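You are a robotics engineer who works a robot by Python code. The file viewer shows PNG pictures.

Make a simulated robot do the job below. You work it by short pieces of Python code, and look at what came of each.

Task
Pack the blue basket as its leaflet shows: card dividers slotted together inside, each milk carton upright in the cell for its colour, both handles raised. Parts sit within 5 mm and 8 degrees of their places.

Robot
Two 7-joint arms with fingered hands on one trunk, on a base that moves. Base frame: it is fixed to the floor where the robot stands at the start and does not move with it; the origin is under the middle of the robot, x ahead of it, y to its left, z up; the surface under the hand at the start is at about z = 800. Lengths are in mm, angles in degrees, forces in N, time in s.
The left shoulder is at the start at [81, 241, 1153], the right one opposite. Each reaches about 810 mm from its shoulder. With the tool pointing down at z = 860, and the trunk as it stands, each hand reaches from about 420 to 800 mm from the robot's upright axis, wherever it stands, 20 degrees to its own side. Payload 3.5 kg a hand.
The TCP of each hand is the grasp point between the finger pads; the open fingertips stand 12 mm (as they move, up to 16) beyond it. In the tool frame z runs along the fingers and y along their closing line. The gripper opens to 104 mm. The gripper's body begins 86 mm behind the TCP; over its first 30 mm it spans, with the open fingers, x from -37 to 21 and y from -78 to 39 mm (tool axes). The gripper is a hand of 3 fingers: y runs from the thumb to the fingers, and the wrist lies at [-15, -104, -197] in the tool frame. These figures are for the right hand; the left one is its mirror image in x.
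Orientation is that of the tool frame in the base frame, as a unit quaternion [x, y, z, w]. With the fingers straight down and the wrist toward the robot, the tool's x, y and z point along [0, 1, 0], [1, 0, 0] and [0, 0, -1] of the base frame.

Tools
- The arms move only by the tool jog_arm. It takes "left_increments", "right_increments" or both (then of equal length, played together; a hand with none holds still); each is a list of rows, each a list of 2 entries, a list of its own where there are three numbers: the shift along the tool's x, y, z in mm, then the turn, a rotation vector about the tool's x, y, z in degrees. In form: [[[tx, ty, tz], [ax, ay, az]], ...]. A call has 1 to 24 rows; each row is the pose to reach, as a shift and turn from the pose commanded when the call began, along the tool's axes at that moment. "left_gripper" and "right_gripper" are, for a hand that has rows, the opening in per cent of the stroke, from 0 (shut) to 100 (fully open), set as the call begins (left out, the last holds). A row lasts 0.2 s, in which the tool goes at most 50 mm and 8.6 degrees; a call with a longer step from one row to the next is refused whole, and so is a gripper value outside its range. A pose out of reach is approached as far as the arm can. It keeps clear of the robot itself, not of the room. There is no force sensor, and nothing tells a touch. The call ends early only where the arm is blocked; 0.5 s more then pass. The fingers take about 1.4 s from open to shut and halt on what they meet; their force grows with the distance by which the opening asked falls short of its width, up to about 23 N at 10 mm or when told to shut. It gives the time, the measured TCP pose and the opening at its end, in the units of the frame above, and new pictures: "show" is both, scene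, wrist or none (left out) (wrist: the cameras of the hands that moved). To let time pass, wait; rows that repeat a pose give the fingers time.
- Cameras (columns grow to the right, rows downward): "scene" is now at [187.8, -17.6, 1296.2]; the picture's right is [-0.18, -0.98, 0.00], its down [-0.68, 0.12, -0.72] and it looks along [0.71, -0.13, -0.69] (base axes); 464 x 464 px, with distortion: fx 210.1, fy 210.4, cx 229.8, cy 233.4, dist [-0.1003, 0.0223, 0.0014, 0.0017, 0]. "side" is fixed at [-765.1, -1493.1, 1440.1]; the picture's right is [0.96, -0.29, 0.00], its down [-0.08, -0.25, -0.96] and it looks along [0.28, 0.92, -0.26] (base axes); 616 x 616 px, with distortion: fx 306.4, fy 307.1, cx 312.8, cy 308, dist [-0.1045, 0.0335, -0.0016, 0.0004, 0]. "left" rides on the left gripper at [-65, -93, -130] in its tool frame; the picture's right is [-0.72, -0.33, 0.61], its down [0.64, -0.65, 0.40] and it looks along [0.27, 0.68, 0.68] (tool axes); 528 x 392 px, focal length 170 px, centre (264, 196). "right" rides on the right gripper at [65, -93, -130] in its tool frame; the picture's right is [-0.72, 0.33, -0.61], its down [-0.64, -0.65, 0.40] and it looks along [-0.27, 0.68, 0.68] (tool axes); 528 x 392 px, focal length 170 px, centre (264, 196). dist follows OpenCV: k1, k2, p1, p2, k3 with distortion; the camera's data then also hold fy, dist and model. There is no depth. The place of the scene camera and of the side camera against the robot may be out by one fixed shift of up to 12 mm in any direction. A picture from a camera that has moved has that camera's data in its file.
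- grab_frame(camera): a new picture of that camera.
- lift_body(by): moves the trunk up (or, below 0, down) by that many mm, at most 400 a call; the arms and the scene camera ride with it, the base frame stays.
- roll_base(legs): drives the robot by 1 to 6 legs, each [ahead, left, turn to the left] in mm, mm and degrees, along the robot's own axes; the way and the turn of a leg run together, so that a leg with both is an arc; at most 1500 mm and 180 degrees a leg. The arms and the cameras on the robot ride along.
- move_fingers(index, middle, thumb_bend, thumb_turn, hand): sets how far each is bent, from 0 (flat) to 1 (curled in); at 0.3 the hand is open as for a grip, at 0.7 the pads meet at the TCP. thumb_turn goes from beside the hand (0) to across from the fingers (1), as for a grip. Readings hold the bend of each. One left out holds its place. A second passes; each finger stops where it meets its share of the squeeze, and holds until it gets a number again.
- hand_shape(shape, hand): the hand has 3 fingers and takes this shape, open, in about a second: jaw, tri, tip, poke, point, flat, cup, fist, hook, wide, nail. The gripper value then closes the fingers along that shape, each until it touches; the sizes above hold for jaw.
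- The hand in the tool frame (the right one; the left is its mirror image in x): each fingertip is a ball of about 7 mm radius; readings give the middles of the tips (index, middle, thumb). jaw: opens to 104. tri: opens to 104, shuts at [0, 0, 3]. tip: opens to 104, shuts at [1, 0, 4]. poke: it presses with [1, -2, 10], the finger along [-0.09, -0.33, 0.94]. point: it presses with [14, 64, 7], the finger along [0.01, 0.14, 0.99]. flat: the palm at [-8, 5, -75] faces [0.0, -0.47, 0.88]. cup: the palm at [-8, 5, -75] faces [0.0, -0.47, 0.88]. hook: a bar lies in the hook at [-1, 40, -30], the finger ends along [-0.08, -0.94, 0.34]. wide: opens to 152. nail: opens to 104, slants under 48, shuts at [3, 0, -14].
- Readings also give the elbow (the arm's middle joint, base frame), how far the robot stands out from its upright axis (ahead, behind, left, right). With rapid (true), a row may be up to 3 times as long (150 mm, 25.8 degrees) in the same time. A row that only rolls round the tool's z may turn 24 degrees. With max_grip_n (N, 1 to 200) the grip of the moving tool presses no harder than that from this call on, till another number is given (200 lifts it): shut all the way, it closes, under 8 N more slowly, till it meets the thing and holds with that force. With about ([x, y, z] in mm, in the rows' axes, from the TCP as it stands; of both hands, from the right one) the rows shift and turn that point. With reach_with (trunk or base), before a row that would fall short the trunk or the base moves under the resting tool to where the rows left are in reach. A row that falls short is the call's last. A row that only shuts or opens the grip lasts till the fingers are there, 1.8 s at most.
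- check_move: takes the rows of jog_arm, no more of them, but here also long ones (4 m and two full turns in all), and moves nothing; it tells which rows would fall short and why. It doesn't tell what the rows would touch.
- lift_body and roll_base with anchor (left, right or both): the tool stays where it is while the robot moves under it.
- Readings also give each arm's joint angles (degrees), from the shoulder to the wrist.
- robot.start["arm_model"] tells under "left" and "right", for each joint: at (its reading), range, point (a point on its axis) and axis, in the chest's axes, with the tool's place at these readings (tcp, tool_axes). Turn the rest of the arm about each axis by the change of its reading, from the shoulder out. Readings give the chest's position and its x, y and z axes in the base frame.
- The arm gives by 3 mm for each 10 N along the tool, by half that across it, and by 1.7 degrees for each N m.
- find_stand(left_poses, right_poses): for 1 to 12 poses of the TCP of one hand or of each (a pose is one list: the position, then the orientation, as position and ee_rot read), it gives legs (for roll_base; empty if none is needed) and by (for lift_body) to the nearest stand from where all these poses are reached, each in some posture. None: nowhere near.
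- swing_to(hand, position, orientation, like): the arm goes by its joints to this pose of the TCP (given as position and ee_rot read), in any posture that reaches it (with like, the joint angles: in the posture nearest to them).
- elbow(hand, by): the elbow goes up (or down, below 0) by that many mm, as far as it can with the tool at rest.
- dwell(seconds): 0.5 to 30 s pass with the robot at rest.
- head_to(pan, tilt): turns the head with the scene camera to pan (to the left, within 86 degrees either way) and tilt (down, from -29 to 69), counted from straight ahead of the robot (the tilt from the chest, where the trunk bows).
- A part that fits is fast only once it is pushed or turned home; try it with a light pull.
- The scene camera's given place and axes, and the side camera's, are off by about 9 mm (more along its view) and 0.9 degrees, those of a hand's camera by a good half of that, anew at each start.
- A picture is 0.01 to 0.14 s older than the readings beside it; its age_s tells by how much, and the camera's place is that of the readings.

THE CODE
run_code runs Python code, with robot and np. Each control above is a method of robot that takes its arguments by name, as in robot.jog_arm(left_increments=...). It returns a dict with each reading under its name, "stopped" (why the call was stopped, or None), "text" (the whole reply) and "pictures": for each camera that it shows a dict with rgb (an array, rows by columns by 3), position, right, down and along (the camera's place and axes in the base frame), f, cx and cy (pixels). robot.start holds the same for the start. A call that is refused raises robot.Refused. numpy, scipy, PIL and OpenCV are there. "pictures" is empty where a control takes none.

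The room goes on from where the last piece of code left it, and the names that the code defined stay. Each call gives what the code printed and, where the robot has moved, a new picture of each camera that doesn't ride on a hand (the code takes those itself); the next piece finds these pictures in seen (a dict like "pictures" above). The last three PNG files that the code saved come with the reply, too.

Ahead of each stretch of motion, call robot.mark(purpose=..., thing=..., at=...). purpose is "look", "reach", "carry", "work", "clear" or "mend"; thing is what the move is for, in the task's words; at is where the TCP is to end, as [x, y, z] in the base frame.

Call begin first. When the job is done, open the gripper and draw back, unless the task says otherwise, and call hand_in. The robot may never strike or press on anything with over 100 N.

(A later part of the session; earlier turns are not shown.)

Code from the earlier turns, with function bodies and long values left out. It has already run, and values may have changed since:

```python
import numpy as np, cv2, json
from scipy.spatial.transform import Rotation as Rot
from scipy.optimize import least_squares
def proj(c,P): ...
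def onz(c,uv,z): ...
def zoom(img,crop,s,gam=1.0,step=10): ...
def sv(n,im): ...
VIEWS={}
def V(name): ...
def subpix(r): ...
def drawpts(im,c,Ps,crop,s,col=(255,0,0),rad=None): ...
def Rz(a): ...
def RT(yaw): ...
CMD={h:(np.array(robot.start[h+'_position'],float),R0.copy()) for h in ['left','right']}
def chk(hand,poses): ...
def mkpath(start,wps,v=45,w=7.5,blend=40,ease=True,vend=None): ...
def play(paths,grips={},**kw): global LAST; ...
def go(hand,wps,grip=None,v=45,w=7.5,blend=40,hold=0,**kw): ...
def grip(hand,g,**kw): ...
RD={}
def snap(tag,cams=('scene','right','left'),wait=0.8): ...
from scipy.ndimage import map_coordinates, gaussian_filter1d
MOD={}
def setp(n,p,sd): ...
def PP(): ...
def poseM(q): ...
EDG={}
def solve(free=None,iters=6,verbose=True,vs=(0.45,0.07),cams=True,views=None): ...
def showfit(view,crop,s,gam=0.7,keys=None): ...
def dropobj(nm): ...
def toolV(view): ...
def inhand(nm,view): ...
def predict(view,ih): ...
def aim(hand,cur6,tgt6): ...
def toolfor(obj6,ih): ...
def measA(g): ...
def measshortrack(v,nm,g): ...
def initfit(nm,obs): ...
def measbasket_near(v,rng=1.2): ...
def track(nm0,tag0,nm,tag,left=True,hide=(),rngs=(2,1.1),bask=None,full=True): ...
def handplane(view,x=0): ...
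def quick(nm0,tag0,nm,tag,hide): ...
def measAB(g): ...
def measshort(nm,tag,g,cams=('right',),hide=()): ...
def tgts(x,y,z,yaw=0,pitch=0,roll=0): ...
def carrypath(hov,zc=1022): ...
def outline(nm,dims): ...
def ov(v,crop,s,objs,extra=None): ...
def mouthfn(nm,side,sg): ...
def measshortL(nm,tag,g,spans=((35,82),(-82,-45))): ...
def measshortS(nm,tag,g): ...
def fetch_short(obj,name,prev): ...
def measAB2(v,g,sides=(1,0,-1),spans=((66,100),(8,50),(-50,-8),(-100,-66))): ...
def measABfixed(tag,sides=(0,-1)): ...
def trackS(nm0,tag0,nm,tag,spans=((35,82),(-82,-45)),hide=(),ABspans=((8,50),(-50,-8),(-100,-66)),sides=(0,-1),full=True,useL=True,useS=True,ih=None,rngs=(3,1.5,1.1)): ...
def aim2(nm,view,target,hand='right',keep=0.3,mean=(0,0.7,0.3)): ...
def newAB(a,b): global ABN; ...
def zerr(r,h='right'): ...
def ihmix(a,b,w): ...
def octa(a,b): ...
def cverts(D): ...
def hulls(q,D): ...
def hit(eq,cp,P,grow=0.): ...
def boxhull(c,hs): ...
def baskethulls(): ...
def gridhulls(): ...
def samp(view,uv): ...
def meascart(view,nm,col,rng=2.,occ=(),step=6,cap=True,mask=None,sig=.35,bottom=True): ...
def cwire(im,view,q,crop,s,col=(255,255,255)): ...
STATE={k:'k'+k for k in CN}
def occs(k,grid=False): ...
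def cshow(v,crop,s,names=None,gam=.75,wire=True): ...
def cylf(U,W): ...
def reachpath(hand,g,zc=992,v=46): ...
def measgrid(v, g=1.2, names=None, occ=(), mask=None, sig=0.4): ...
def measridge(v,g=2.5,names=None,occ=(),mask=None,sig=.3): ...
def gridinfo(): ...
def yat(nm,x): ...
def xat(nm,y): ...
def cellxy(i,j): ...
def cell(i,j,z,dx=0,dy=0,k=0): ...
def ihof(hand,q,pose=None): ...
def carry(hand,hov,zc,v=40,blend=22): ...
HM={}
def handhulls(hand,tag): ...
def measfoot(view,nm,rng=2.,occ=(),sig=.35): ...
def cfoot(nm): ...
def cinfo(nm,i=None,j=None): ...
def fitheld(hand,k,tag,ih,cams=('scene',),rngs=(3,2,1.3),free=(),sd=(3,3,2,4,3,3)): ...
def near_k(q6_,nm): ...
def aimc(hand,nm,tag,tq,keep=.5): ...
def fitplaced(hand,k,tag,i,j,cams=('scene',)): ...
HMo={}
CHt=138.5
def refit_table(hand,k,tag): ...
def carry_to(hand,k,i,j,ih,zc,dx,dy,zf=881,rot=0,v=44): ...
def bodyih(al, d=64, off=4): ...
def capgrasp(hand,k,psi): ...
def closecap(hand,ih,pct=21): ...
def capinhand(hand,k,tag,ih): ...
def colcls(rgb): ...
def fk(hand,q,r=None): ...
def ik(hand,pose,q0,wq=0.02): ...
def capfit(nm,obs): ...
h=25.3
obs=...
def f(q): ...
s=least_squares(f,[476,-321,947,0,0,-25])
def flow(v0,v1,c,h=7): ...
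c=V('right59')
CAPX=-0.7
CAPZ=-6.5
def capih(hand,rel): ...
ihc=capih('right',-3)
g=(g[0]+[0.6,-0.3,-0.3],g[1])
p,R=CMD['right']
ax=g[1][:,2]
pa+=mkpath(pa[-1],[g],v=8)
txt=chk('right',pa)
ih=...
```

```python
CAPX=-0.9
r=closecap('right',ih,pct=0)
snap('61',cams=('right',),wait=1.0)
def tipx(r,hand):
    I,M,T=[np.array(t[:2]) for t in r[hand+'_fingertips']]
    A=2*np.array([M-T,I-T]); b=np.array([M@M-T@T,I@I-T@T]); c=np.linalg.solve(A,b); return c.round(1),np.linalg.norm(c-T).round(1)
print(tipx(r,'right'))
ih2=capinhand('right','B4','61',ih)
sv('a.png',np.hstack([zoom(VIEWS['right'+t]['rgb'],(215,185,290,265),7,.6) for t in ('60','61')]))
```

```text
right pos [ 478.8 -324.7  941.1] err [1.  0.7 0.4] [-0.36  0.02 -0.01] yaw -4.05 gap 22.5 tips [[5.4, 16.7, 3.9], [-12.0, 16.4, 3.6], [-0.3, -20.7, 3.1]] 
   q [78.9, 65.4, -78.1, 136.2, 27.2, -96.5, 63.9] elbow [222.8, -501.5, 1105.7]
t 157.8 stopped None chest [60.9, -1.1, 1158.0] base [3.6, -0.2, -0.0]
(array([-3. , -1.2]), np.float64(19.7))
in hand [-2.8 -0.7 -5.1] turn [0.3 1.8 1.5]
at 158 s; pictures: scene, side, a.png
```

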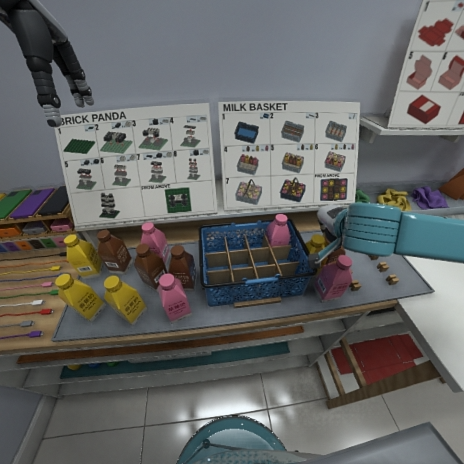

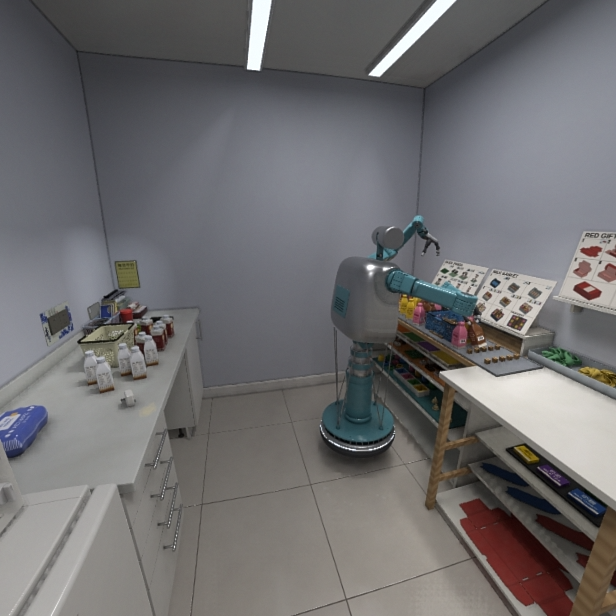

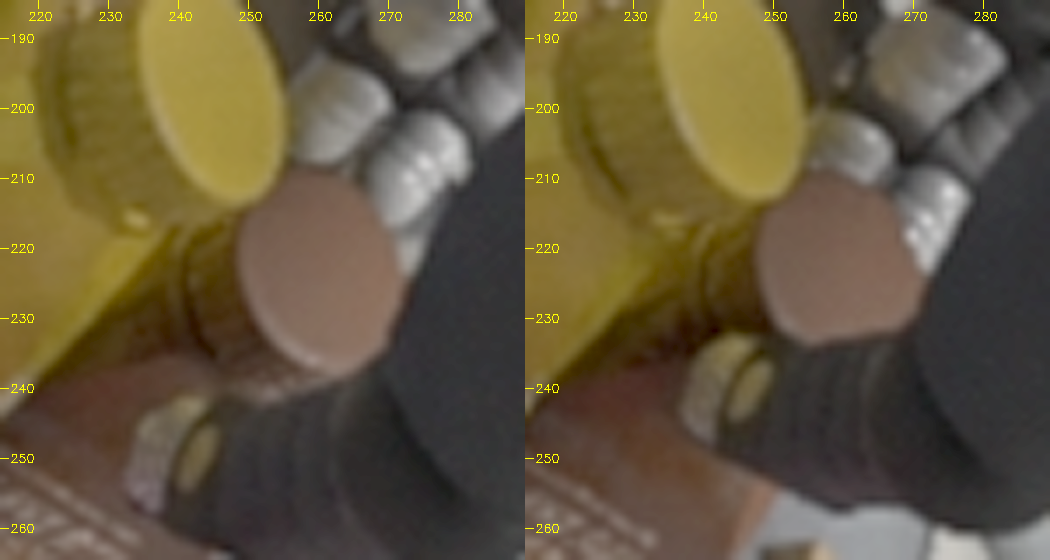

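```python
STATE['B4']='lB4'
q0=MOD['lB4']['p'].copy(); o,Q=poseM(q0); piv=o+Q@[0,-25.5,-138.5]; Q1=Rz(-3); dR=Rot.from_matrix(Q1@Q.T).as_rotvec()
p,R=CMD['right']; w=[]
for t in (.33,.66,1.):
    D=Rot.from_rotvec(dR*t).as_matrix(); w.append((piv+D@(p-piv)+[0,0,4*t*t],D@R))
print(piv.round(),[x[0].round() for x in w])
r=go('right',w,v=12,w=4,blend=10)
snap('62',cams=('scene','right'))
print(tipx(r,'right'))
ihm=(np.array([-1.3,-0.6,-5.7]),ih[1])
STATE['Y4']='kY4'
nm=fitheld('right','B4','62',ihm); print(MOD[nm]['p'].round(1),inhand(nm,'right62')[0].round(1))
sv('a.png',np.hstack([zoom(VIEWS['right'+t]['rgb'],(180,185,290,280),5,.6) for t in ('61','62')]))
sv('b.png',cshow('scene62',(295,195,385,305),8,[nm,'kY4']))
```

```text
[ 493. -401.  832.] [array([ 483., -341.,  951.]), array([ 488., -358.,  960.]), array([ 494., -376.,  967.])]
right pos [ 494.  -376.1  967.5] err [0.1 0.1 0.4] [0.09 0.15 0.18] yaw -6.00 gap 19.4 tips [[7.2, 17.3, 3.6], [-10.9, 16.5, 4.7], [0.9, -20.0, 2.9]] 
   q [81.0, 80.6, -67.5, 120.7, 62.2, -69.2, 49.4] elbow [156.5, -534.0, 1141.7]
t 160.0 stopped None chest [61.0, -1.2, 1158.0] base [3.6, -0.2, -0.0]
(array([-1.1, -0.5]), np.float64(19.6))
[ 494.9 -375.9  973.3   -1.3    1.9    3.5] [ 0.4  0.3 -6.2]
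at 160 s; pictures: scene, side, a.png, b.png
```

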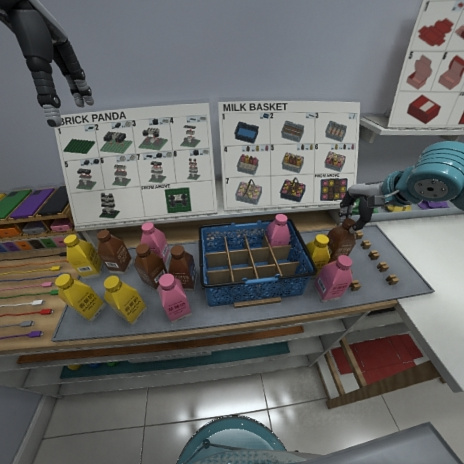

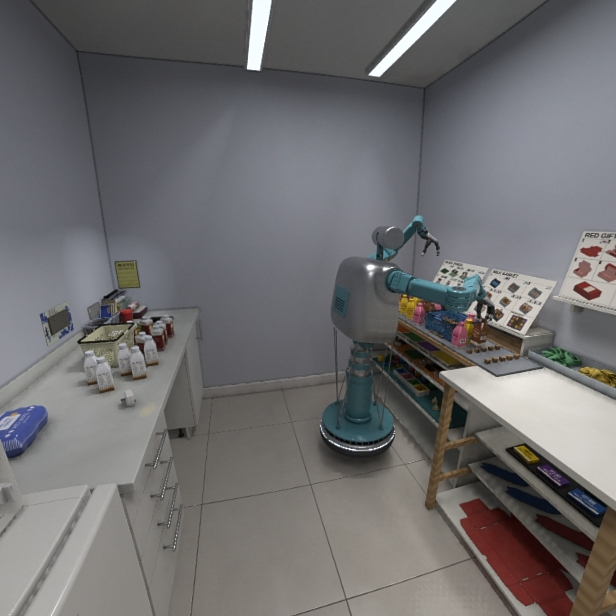

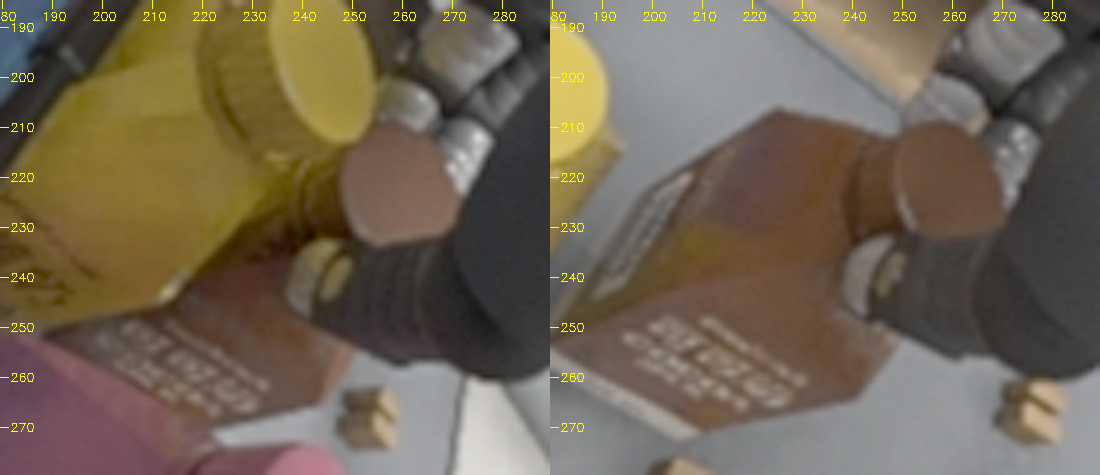

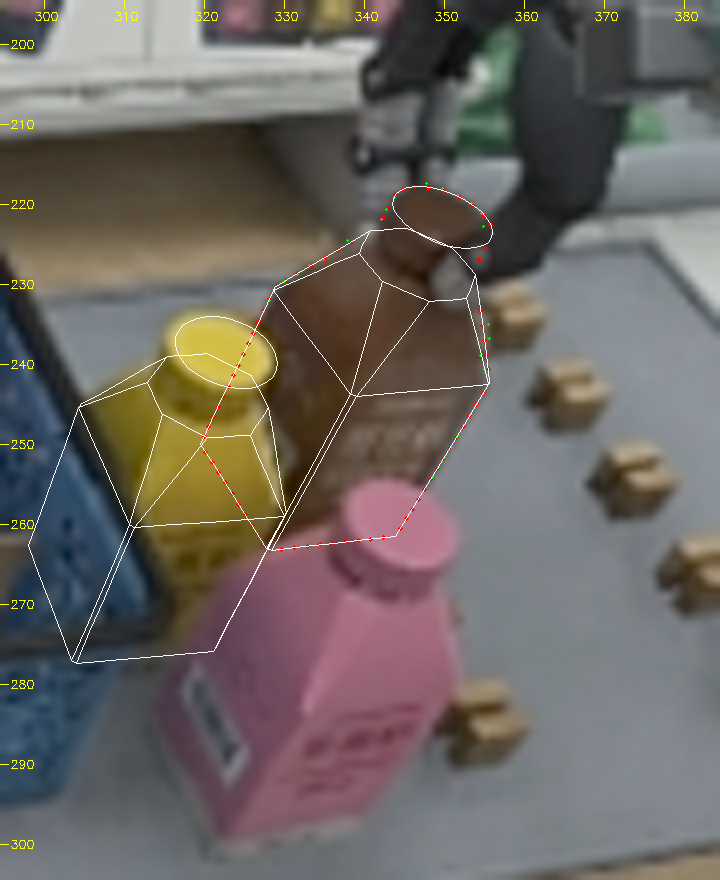

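```python
ih62=inhand('h62','right62')
p,R=CMD['right']
robot.mark(purpose='carry',thing='brown milk carton',at=[568,-168,946])
r=go('right',[(p+[45,4,8],R),(np.array([572,-325,975.]),R)],v=25,blend=30)
snap('63',cams=('scene','right'))
print(tipx(r,'right'))
nm=fitheld('right','B4','63',ih62); print(MOD[nm]['p'].round(1),inhand(nm,'right63')[0].round(1),np.degrees(Rot.from_matrix(inhand(nm,'right63')[1]@ih62[1].T).as_rotvec()).round(1))
for n_,c_ in dict(text=(211,256),bar=(199,232),cap=(251,222),idx=(259,205),mid=(273,212),thumb=(244,241),palm=(305,170)).items(): print(n_,flow('right62','right63',c_))
sv('a.png',np.hstack([zoom(VIEWS['right'+t]['rgb'],(175,185,290,280),5,.6) for t in ('62','63')]))
```

```text
right pos [ 570.6 -325.2  975.4] err [-1.4 -0.2  0.4] [0.09 0.15 0.02] yaw -6.16 gap 19.5 tips [[5.7, 17.2, 4.6], [-11.2, 15.9, 4.2], [0.5, -19.6, 3.3]] 
   q [86.6, 61.9, -69.6, 106.4, 58.4, -75.6, 50.3] elbow [246.4, -493.1, 1126.1]
t 161.7 stopped None chest [61.8, -1.0, 1157.3] base [3.6, -0.2, -0.0]
(array([-1.4, -0.6]), np.float64(19.1))
[ 570.  -322.9  982.1   -4.2    2.3    1.8] [ 0.4  0.3 -7. ] [ 0.3 -1.7  2.8]
text [0.88 0.58 0.81]
bar [ 3.   -0.17 -1.  ]
cap [-0.28  0.31  0.92]
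idx [0.38 0.39 0.84]
mid [0.82 0.47 0.8 ]
thumb [-0.75 -0.39  0.96]
palm [ 0.17 -0.37  0.87]
at 162 s; pictures: scene, side, a.png
```

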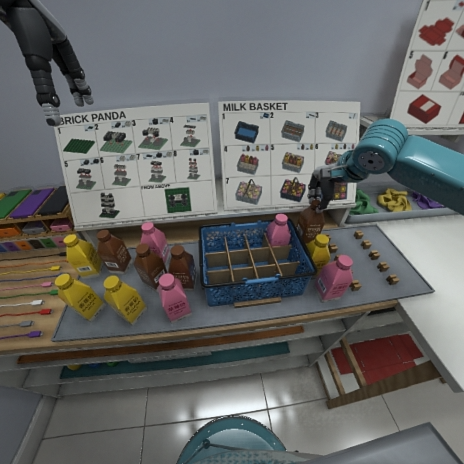

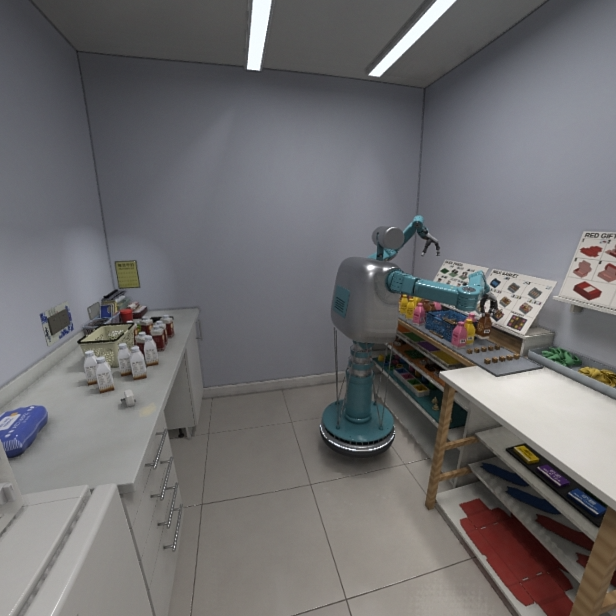

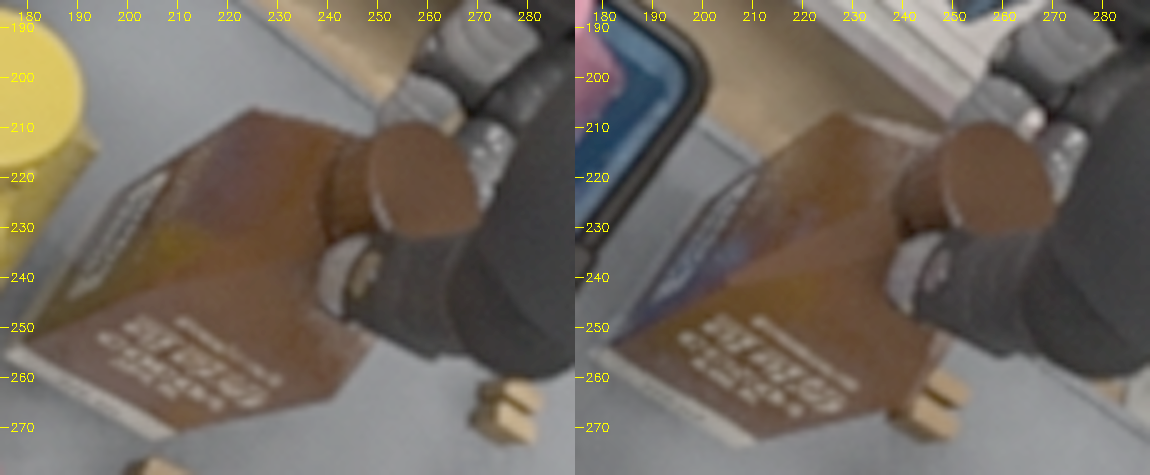

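```python
ih63=inhand('h63','right63')
p,R=CMD['right']
r=go('right',[(np.r_[p[:2],1094],R)],v=28)
snap('64',cams=('scene','right'))
print(tipx(r,'right'))
nm=fitheld('right','B4','64',ih63); print(MOD[nm]['p'].round(1),inhand(nm,'right64')[0].round(1),np.degrees(Rot.from_matrix(inhand(nm,'right64')[1]@ih63[1].T).as_rotvec()).round(1))
for n_,c_ in dict(text=(211,256),cap=(251,222),idx=(259,205),mid=(273,212),thumb=(244,241),palm=(305,170)).items(): print(n_,flow('right63','right64',c_))
sv('a.png',np.hstack([zoom(VIEWS['right'+t]['rgb'],(175,185,290,280),5,.6) for t in ('63','64')]))
sv('b.png',showfit('scene64',(280,140,360,240),9,keys=[nm]))
```

```text
right pos [ 571.1 -324.4 1093.9] err [-0.9  0.6 -0.1] [0.09 0.15 0.18] yaw -6.00 gap 19.5 tips [[5.7, 17.2, 4.6], [-11.2, 15.9, 4.2], [0.5, -19.6, 3.3]] 
   q [99.1, 57.0, -62.5, 100.0, 67.1, -90.5, 43.3] elbow [265.9, -478.7, 1163.1]
t 163.5 stopped None chest [61.9, -1.0, 1157.3] base [3.6, -0.2, -0.0]
(array([-1.4, -0.6]), np.float64(19.1))
[ 569.  -322.1 1100.9   -3.2    1.1    1.3] [ 1.7 -1.7 -5.8] [-1.2 -0.3 -0.9]
text [-0.23 -0.05  0.94]
cap [0.07 0.25 0.96]
idx [-0.17  0.31  0.93]
mid [-0.08  0.28  0.94]
thumb [ 0.09 -0.05  0.96]
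palm [0.02 0.07 0.95]
at 163 s; pictures: scene, side, a.png, b.png
```

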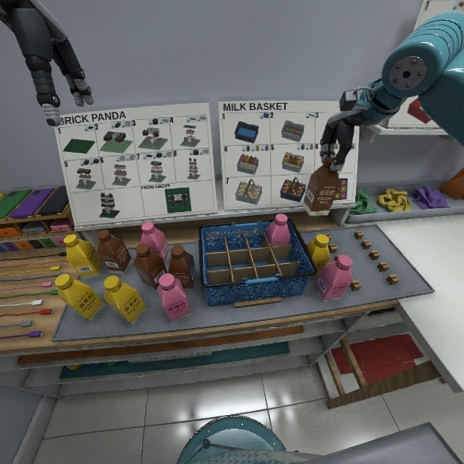

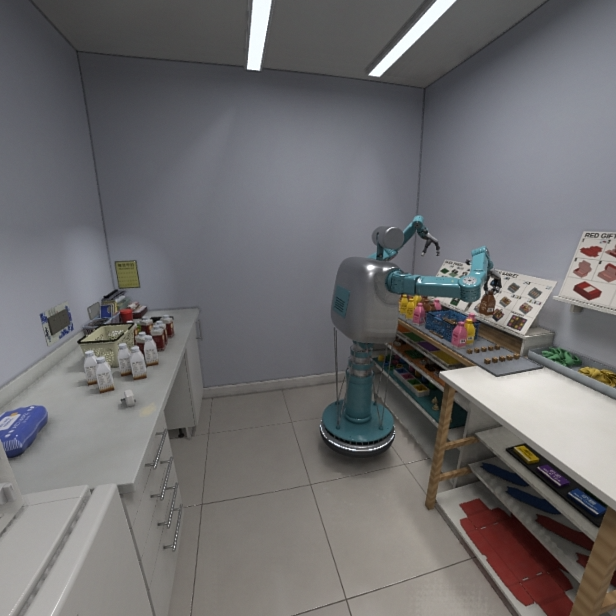

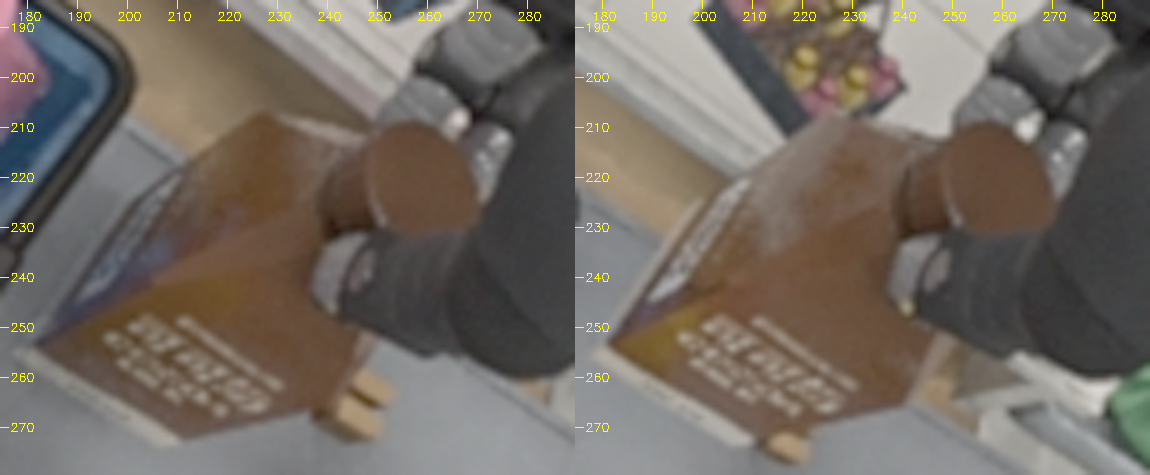

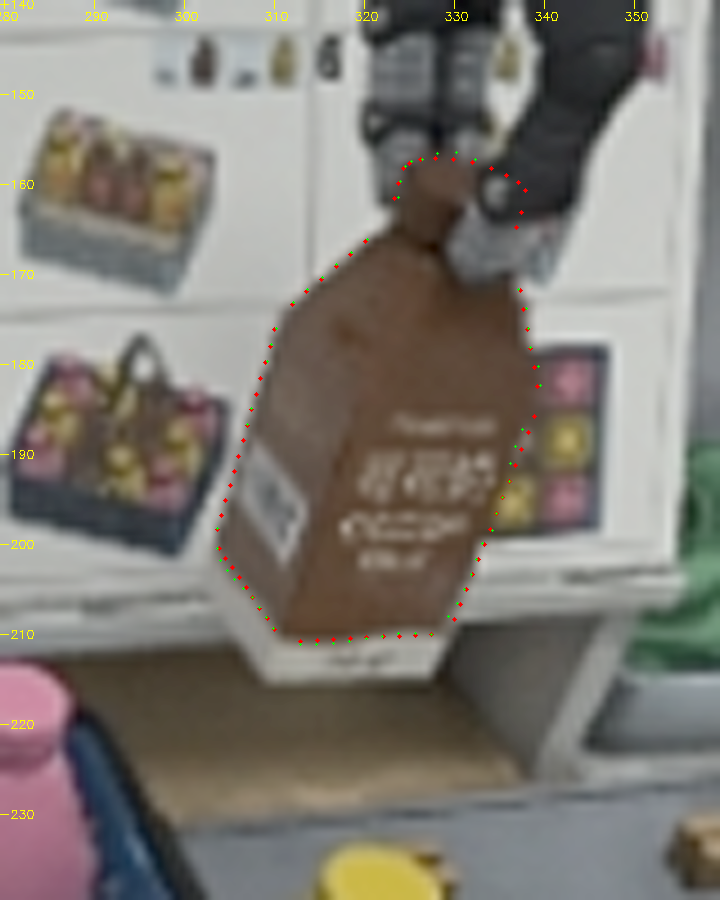

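```python
ih64=ihmix(ih63,inhand('h64','right64'),.5)
tq=near_k(cell(1,2,882+CHt,-4,4),'h64'); hov=toolfor(tq,ih64); p,R=CMD['right']
pa=mkpath((p,R),[(np.r_[hov[0][:2],p[2]],hov[1]),hov],v=22,blend=16)
r=play({'right':pa})
snap('65')
print(tipx(r,'right'))
for n_,c_ in dict(text=(211,256),cap=(251,222)).items(): print(n_,flow('right64','right65',c_))
nm=fitheld('right','B4','65',ih64); cinfo(nm,1,2); print(inhand(nm,'right65')[0])
sv('a.png',showfit('right65',(140,150,320,310),5.5,keys=[nm]))
sv('b.png',showfit('scene65',(225,170,305,270),10,keys=[nm]))
sv('c.png',cshow('left65',(440,90,528,200),8,[nm]))
```

```text
right pos [ 567.6 -165.5 1013.5] err [ 2.1 -0.4 -0.7] [ 0.13 -0.31 -0.25] yaw -4.68 gap 19.7 tips [[6.8, 16.6, 3.8], [-9.8, 16.4, 3.8], [0.0, -21.0, 2.9]] 
   q [93.6, 38.7, -72.3, 108.7, 52.2, -92.6, 67.6] elbow [333.4, -408.4, 1134.9]
t 166.5 stopped None chest [61.2, -0.4, 1157.4] base [3.6, -0.2, -0.0]
(array([-1.3, -1.4]), np.float64(19.7))
text [-0.76 -0.01  0.71]
cap [-0.   -0.43  0.89]
h65 cap [  59.5  -24.5 1018.1] foot [ 58.4 -26.3 882.1] yaw 2.1 sd [0.63 0.48 0.47 0.65 0.32 0.24]
   foot-cell [-1.5  2.3] cap-cell [-0.4  4. ] yaw 1.0
[ 1.03898359  1.38388691 -4.18912988]
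at 167 s; pictures: scene, side, a.png, b.png, c.png
```

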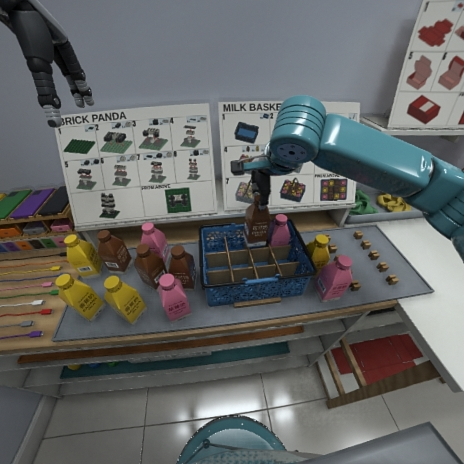

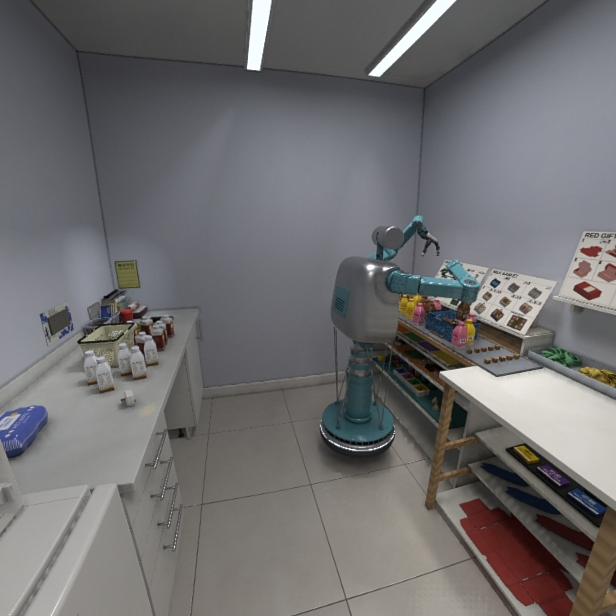

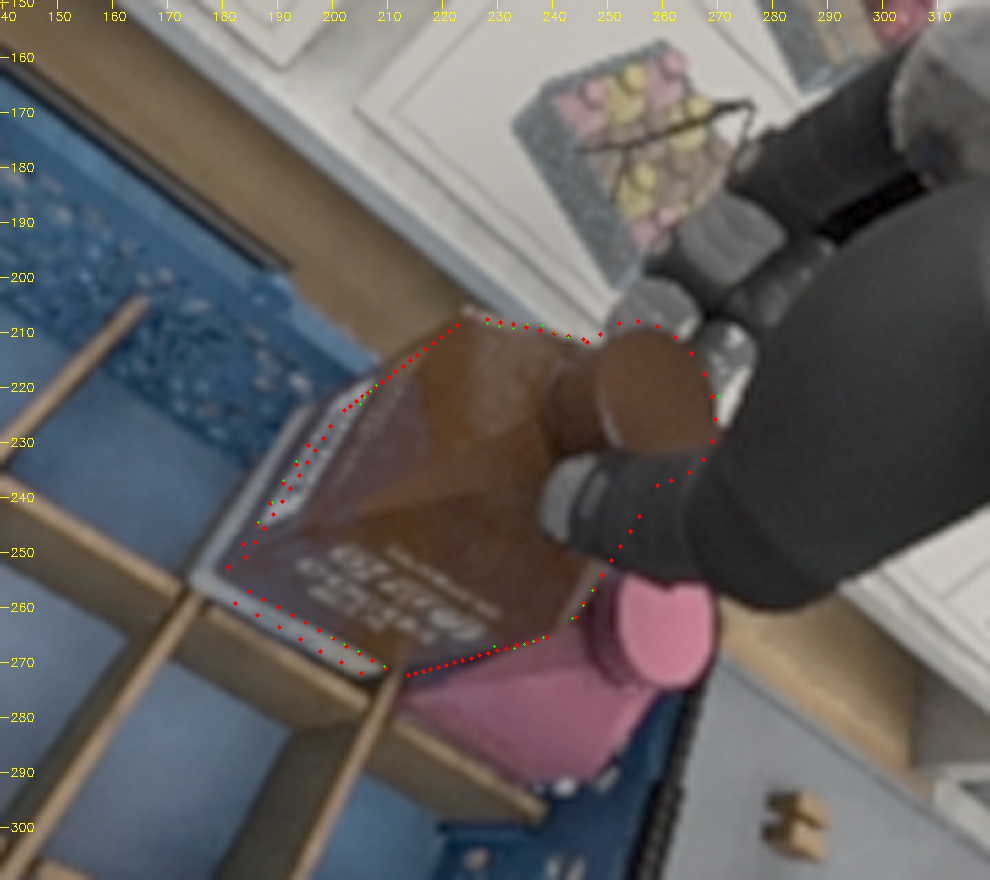

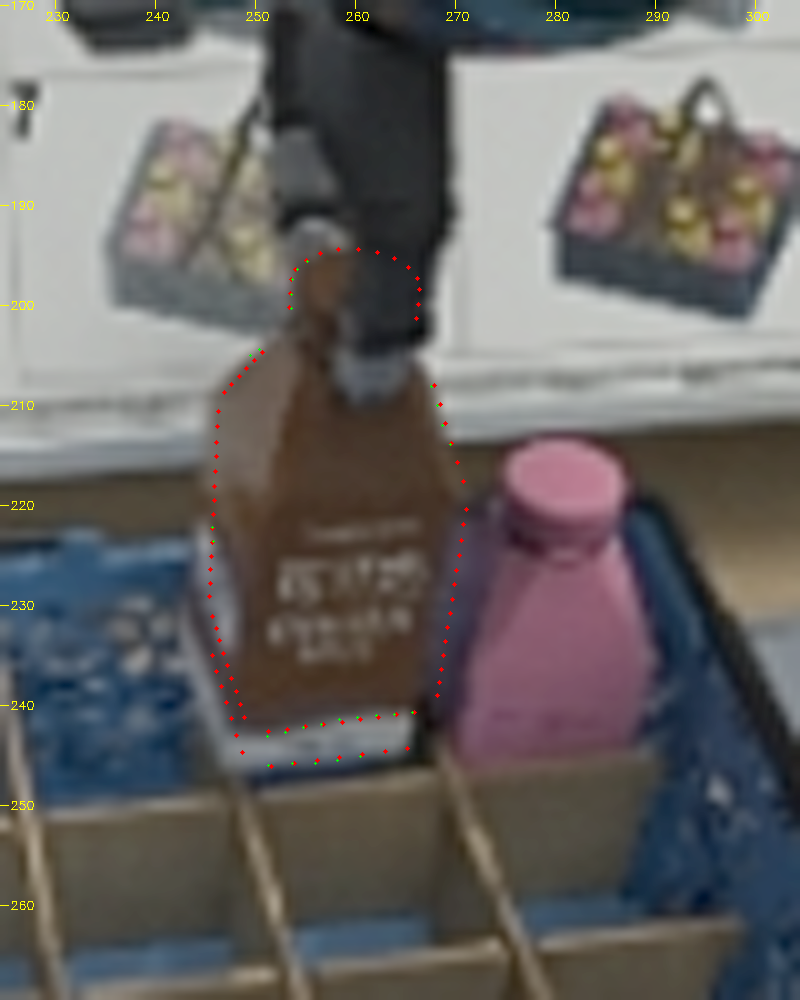

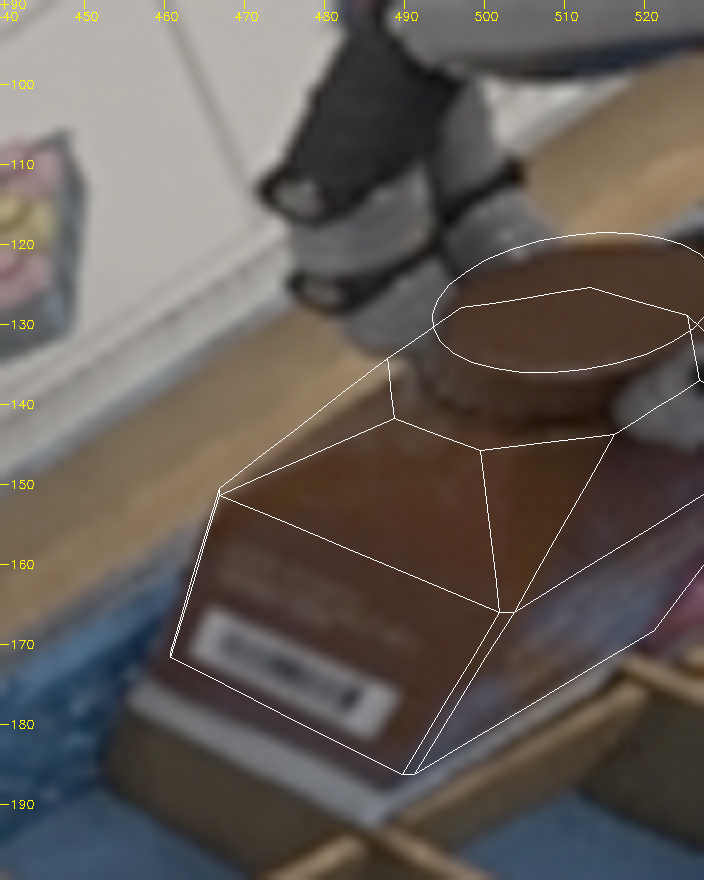

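```python
def white(pr): mn=pr.min(-1); return mn-0.8*(pr.max(-1)-mn)
def measband(view,nm,rng=5.,occ=(),sig=.3,mask=None):
    c=V(view); cp=np.array(c['position']); p,R=poseM(MOD[nm]['p']); cl=R.T@(cp-p); h=25.7; H,W=c['rgb'].shape[:2]; tot=0
    for fi,N in enumerate(np.array([[1,0,0],[-1,0,0],[0,1,0],[0,-1,0]],float)):
        key=(view,(nm,'band',fi)); EDG.pop(key,None)
        if N@cl<h+.1*abs(cl[2]+136): continue
        T=np.cross([0,0,1],N); u=np.linspace(-19,19,9)[:,None]
        def fn(s,cp,N=N,T=T,u=u):
            p,R=poseM(s[nm]); A=N*s['CB'][1]+T*u-[0,0,s['CB'][0]]; return A@R.T+p,(A+T*.3)@R.T+p
        A,B=fn(PP(),cp); a=proj(c,A); t=proj(c,B)-a; t/=np.linalg.norm(t,axis=1)[:,None]+1e-9; n=np.stack([-t[:,1],t[:,0]],1)
        up=proj(c,A+R[:,2]*15)-a; n*=-np.sign((up*n).sum(1))[:,None]; wd=np.abs((up*n).sum(1)).mean()
        ok=(a[:,0]>6)&(a[:,0]<W-7)&(a[:,1]>6)&(a[:,1]<H-7)
        for eq in occ: ok&=~hit(eq,cp,A,1.)
        if ok.sum()<3 or wd<1.3: continue
        ds=np.arange(-rng-wd-4,rng+4.01,.125); pr=samp(view,a[:,None,None,:]+ds[None,:,None,None]*n[:,None,None,:]+np.array([-.8,0,.8])[None,None,:,None]*t[:,None,None,:]).mean(2)
        w=white(pr); m=w[ok].mean(0); k=int(wd*8); idx=np.where(abs(ds)<=rng)[0]
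        sc=np.array([m[j-k+k//4:j-k//4+1].mean()-max(m[j+4:j+14].mean(),m[j-k-14:j-k-4].mean()) for j in idx])/(1+.3*(ds[idx]/rng)**2); j0=idx[np.argmax(sc)]
        if sc.max()<8: continue
        g=-gaussian_filter1d(w,4,axis=1,order=1)*8; off=np.zeros(len(a))
        for i in np.where(ok)[0]:
            j=j0-12+np.argmax(g[i,j0-12:j0+13])
            if abs(j-j0)==12 or g[i,j]<5: ok[i]=False; continue
            off[i]=ds[j]+0.125*(g[i,j-1]-g[i,j+1])/(2*(g[i,j-1]-2*g[i,j]+g[i,j+1]))
        if ok.sum()>=3: EDG[key]=dict(fn=fn,deps=[nm,'CB'],ok=ok,q=(a+n*off[:,None])[ok],n=n[ok],s=sig*max(1,np.sqrt(ok.sum()/4))); tot+=1
    return tot
def fitheld(hand,k,tag,ih,cams=('scene',),free=(),sd=(1,1,1,5,4,4),sil=True):
    nm='h'+tag; dropobj(nm); setp(nm,predict(hand+tag,ih),sd); STATE[k]=nm
    oc=occs(k,True); hh=handhulls(hand,tag)
    for g_ in (6,2.5,1.5):
        nb=[measband(hand+tag,nm,g_,oc)]+[measband(cm+tag,nm,g_*.7,oc+hh) for cm in cams]
        if sil and g_<2:
            meascart(hand+tag,nm,k[0],1.3,oc,mask=HM[hand],step=4,sig=.6,bottom=False)
            for cm in cams: meascart(cm+tag,nm,k[0],1.0,oc+hh,step=5,sig=.6,bottom=False)
        R_=solve(free=[nm]+list(free),cams=False,verbose=0,iters=4)
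    print('bands',nb,[(k_[0],k_[1][-1],len(px),round(float(np.median(px)),2)) for k_,px in R_.items() if k_[1][0]==nm])
    return nm
setp('CB',[137.5,25.6],[2,.3])
ihq=(np.array([0.0,0,-6.0]),ih64[1])
nm=fitheld('right','B4','65',ihq,cams=('scene','left'),free=['CB']); cinfo(nm,1,2); print(inhand(nm,'right65')[0],MOD['CB']['p'],MOD['CB']['post'])
sv('a.png',showfit('right65',(140,150,320,310),5.5,keys=[nm]))
sv('b.png',showfit('scene65',(225,170,305,270),10,keys=[nm]))
sv('c.png',showfit('left65',(440,110,528,200),9,keys=[nm]))
```

```text
bands [2, 2, 2] [('right65', 1, 9, 0.11), ('right65', 2, 9, 0.21), ('scene65', 1, 9, 0.19), ('scene65', 2, 8, -0.06), ('left65', 1, 9, -0.09), ('left65', 2, 9, -0.74), ('right65', 'c', 22, -0.27), ('scene65', 'c', 24, 0.16), ('left65', 'c', 16, 0.22)]
h65 cap [  57.6  -25.5 1020. ] foot [ 56.7 -18.  883. ] yaw 3.8 sd [0.5  0.5  0.51 0.5  0.23 0.26]
   foot-cell [-3.2 10.5] cap-cell [-2.3  3. ] yaw 2.8
[-0.01036279 -0.45919048 -6.15360593] [137.19266783  25.69680185] [0.59735959 0.22168696]
at 167 s; pictures: a.png, b.png, c.png
```

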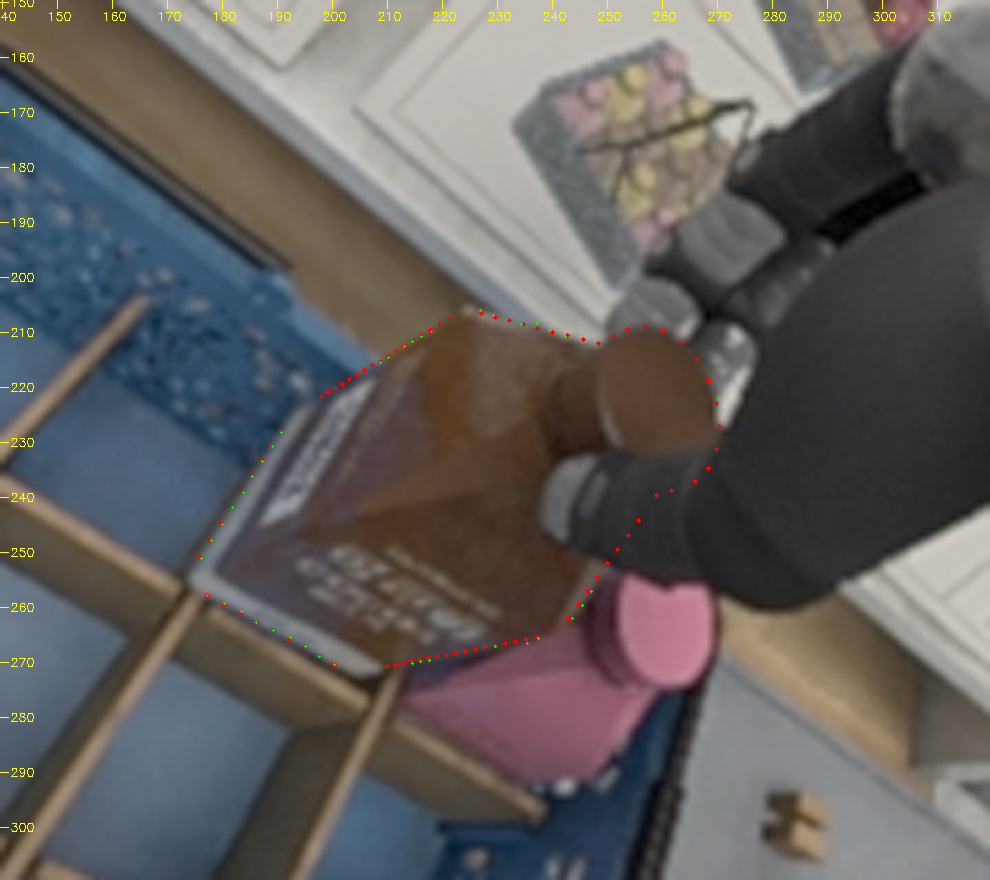

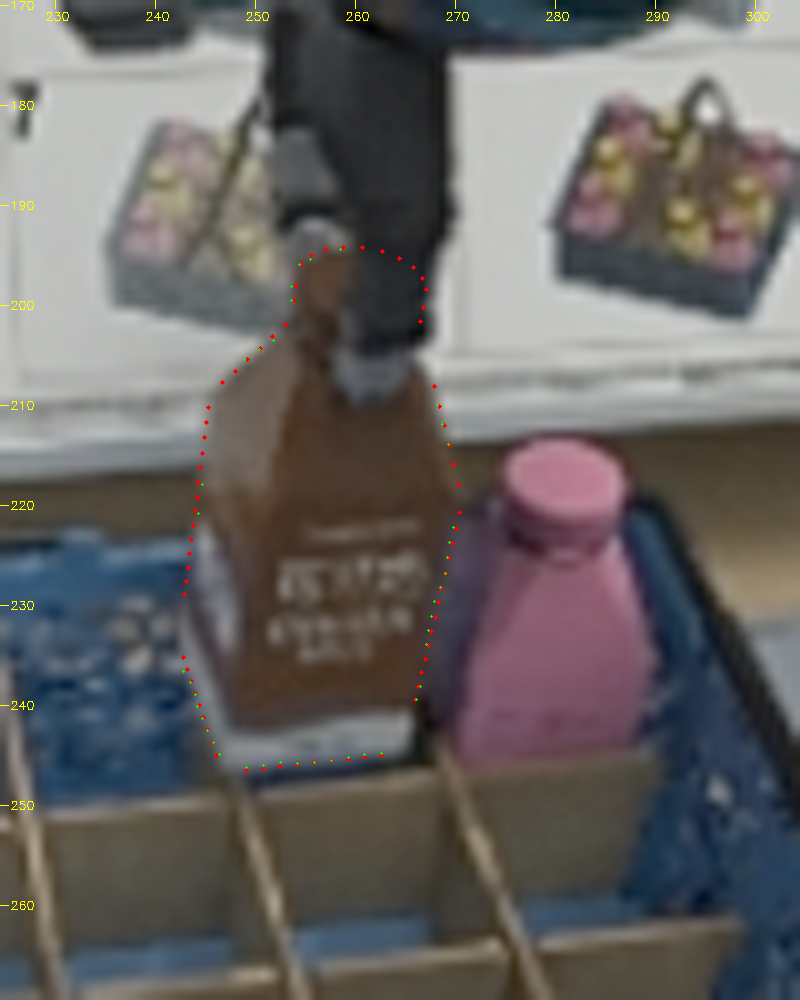

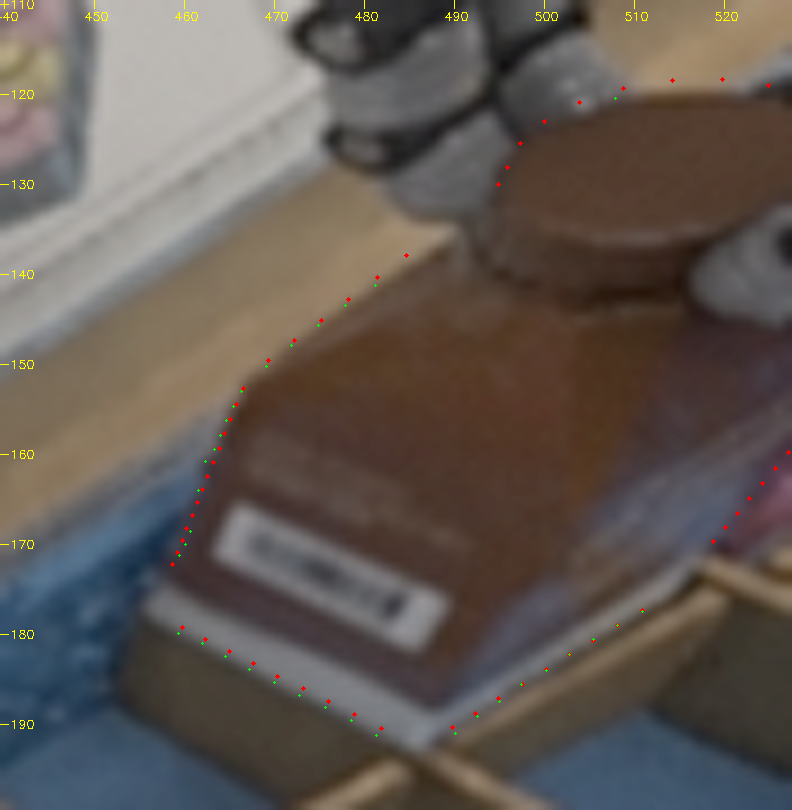

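```python
setp('CB',[137.3,25.7],[.1,.1]); CHt=138.0
t1=aimc('right','h65','65',cell(1,2,877.5+CHt),keep=.6)
r=go('right',[t1],v=5,w=1.5)
snap('66')
nm=fitheld('right','B4','66',inhand('h65','right65')); cinfo(nm,1,2)
sv('a.png',showfit('right66',(140,150,320,310),5.5,keys=[nm]))
```

```text
right pos [ 568.  -167.9 1009. ] err [-0.4  0.7 -0.6] [-0.08  0.29  0.02] yaw -7.05 gap 19.8 tips [[5.0, 16.8, 3.7], [-9.8, 16.4, 3.8], [1.3, -20.9, 2.7]] 
   q [94.2, 36.7, -74.1, 107.6, 50.2, -95.9, 68.9] elbow [335.2, -398.9, 1137.2]
t 167.8 stopped None chest [61.1, -0.4, 1157.4] base [3.6, -0.2, -0.0]
bands [2, 1] [('right66', 1, 9, -0.04), ('right66', 2, 9, 0.01), ('scene66', 1, 9, 0.13), ('right66', 'c', 22, -0.05), ('scene66', 'c', 21, 0.19)]
h66 cap [  58.8  -28.6 1016.6] foot [ 58.6 -29.3 879.3] yaw -0.4 sd [0.56 0.52 0.49 0.54 0.26 0.24]
   foot-cell [-1.3 -0.8] cap-cell [-1.1 -0.1] yaw -1.5
at 168 s; pictures: scene, side, a.png
```

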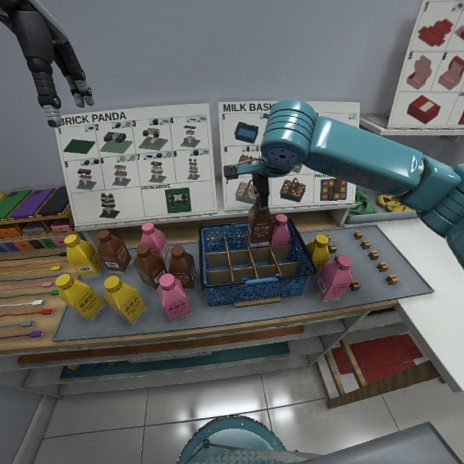

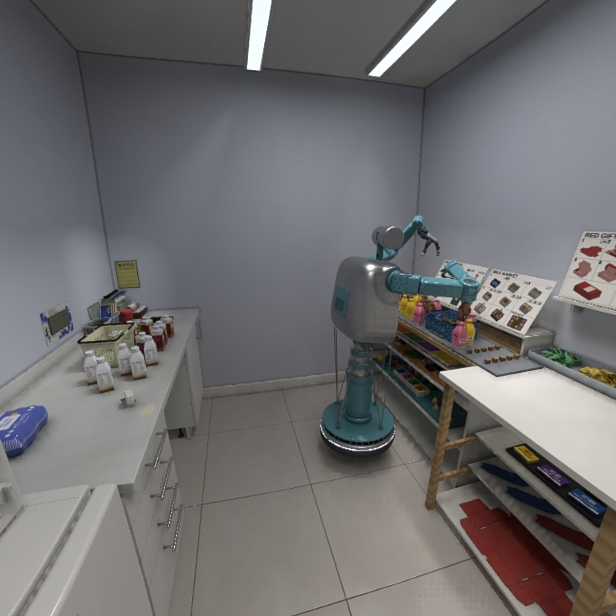

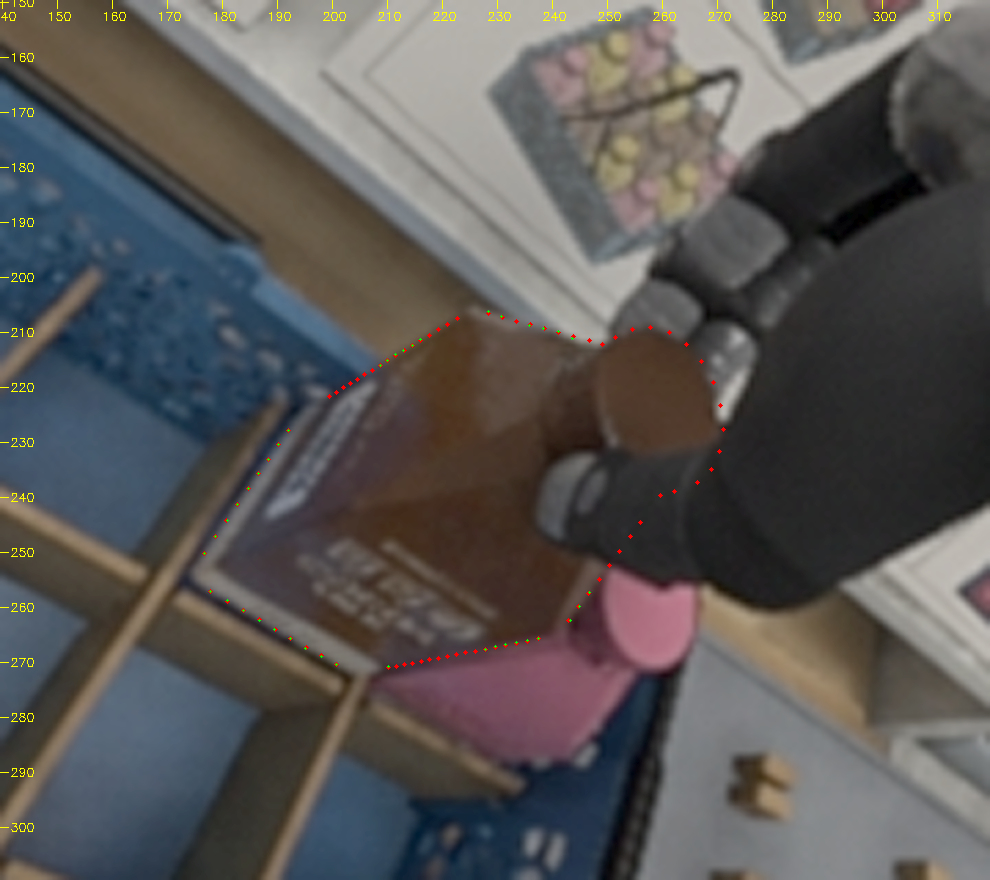

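```python
def insert(hand,nm,tag,i,j,thing,dx=0,dy=0,gain=.85,zf0=None):
    # last correction, enter the cell slowly, check, go to the floor, release
    q=MOD[nm]['p']; tq=near_k(cell(i,j,q[2],dx,dy),nm); tq=q+(tq-q)*gain
    p1,R1=aim(hand,q,tq); zf=cfoot(nm)[2]
    a=(p1-[0,0,max(zf-876,1)],R1); b=(p1-[0,0,zf-864],R1)
    r=play({hand:mkpath(CMD[hand],[a],v=4,w=1.3,ease=False)+mkpath(a,[b],v=4.5,ease=False)})
    snap(tag+'i',cams=('scene',hand),wait=.5)
    ih0=inhand(nm,hand+tag); e=zerr(r,hand)
    fl=[flow(hand+tag,hand+tag+'i',c_ if hand=='right' else (528-c_[0],c_[1])) for c_ in ((251,222),(213,252))]
    print('zerr',round(e,1),'flow',fl)
    return r,e,fl,ih0
def finish(hand,k,tag,ih0,thing,dz=0):
    p,R=CMD[hand]; tf=(np.r_[p[:2],951.3+ih0[0][2]+dz],R)
    r=go(hand,[tf],v=13); e=zerr(r,hand)
    if e>3.5: print('NOT RELEASED',e); return False
    robot.mark(purpose='clear',thing=thing,at=(tf[0]+[0,0,50]).round().tolist())
    grip(hand,42); snap(tag,cams=('scene',hand),wait=.5); return True
r,e,fl,ih0=insert('right','h66','66',1,2,'brown milk carton')
if e<1.8 and abs(fl[0][:2]).max()<1.2:
    if finish('right','B4','67',ih0,'brown milk carton'):
        fitplaced('right','B4','67',1,2)
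        sv('a.png',cshow('right67',(140,150,320,310),5.5,['fB4']))
else: sv('a.png',zoom(VIEWS['right66i']['rgb'],(140,150,320,310),5.5,.7))
```

```text
right pos [ 568.2 -169.   995.1] err [-1.2 -0.4  0.9] [0.3  0.23 0.16] yaw -5.68 gap 19.9 tips [[5.0, 16.8, 3.7], [-9.8, 16.4, 3.8], [1.3, -20.9, 2.7]] 
   q [92.3, 37.6, -74.5, 108.2, 48.9, -93.5, 68.5] elbow [333.6, -401.6, 1130.3]
t 169.1 stopped None chest [60.9, -0.3, 1157.4] base [3.6, -0.2, -0.0]
zerr 0.9 flow [array([-0.47, -0.08,  0.96]), array([0.22, 0.01, 0.97])]
right pos [ 569.  -167.8  944.1] err [-0.4  0.8 -0.5] [0.3  0.23 0.16] yaw -5.68 gap 19.9 tips [[5.0, 16.8, 3.7], [-9.8, 16.4, 3.8], [1.3, -20.9, 2.7]] 
   q [88.0, 38.2, -78.4, 108.4, 43.9, -88.9, 71.2] elbow [329.8, -402.3, 1109.4]
t 170.7 stopped None chest [61.1, 0.9, 1158.0] base [3.6, -0.2, -0.0]
right pos [ 569.1 -167.7  944. ] err [-0.3  0.9 -0.6] [0.21 0.15 0.16] yaw -5.68 gap 42.9 tips [[5.4, 27.8, 4.0], [-10.5, 28.4, 4.7], [0.5, -29.6, 3.3]] 
   q [88.0, 38.2, -78.4, 108.3, 43.8, -88.9, 71.2] elbow [329.8, -402.3, 1109.4]
t 172.2 stopped None chest [61.0, 1.0, 1158.0] base [3.6, -0.2, -0.0]
fB4 cap [ 66.6 -31.2 946. ] foot [ 67.3 -30.7 808.7] yaw 3.2 sd [0.84 0.64 0.95 1.6  0.27 0.27]
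   foot-cell [ 7.4 -2.1] cap-cell [ 6.7 -2.6] yaw 2.1
at 172 s; pictures: scene, side, a.png
```

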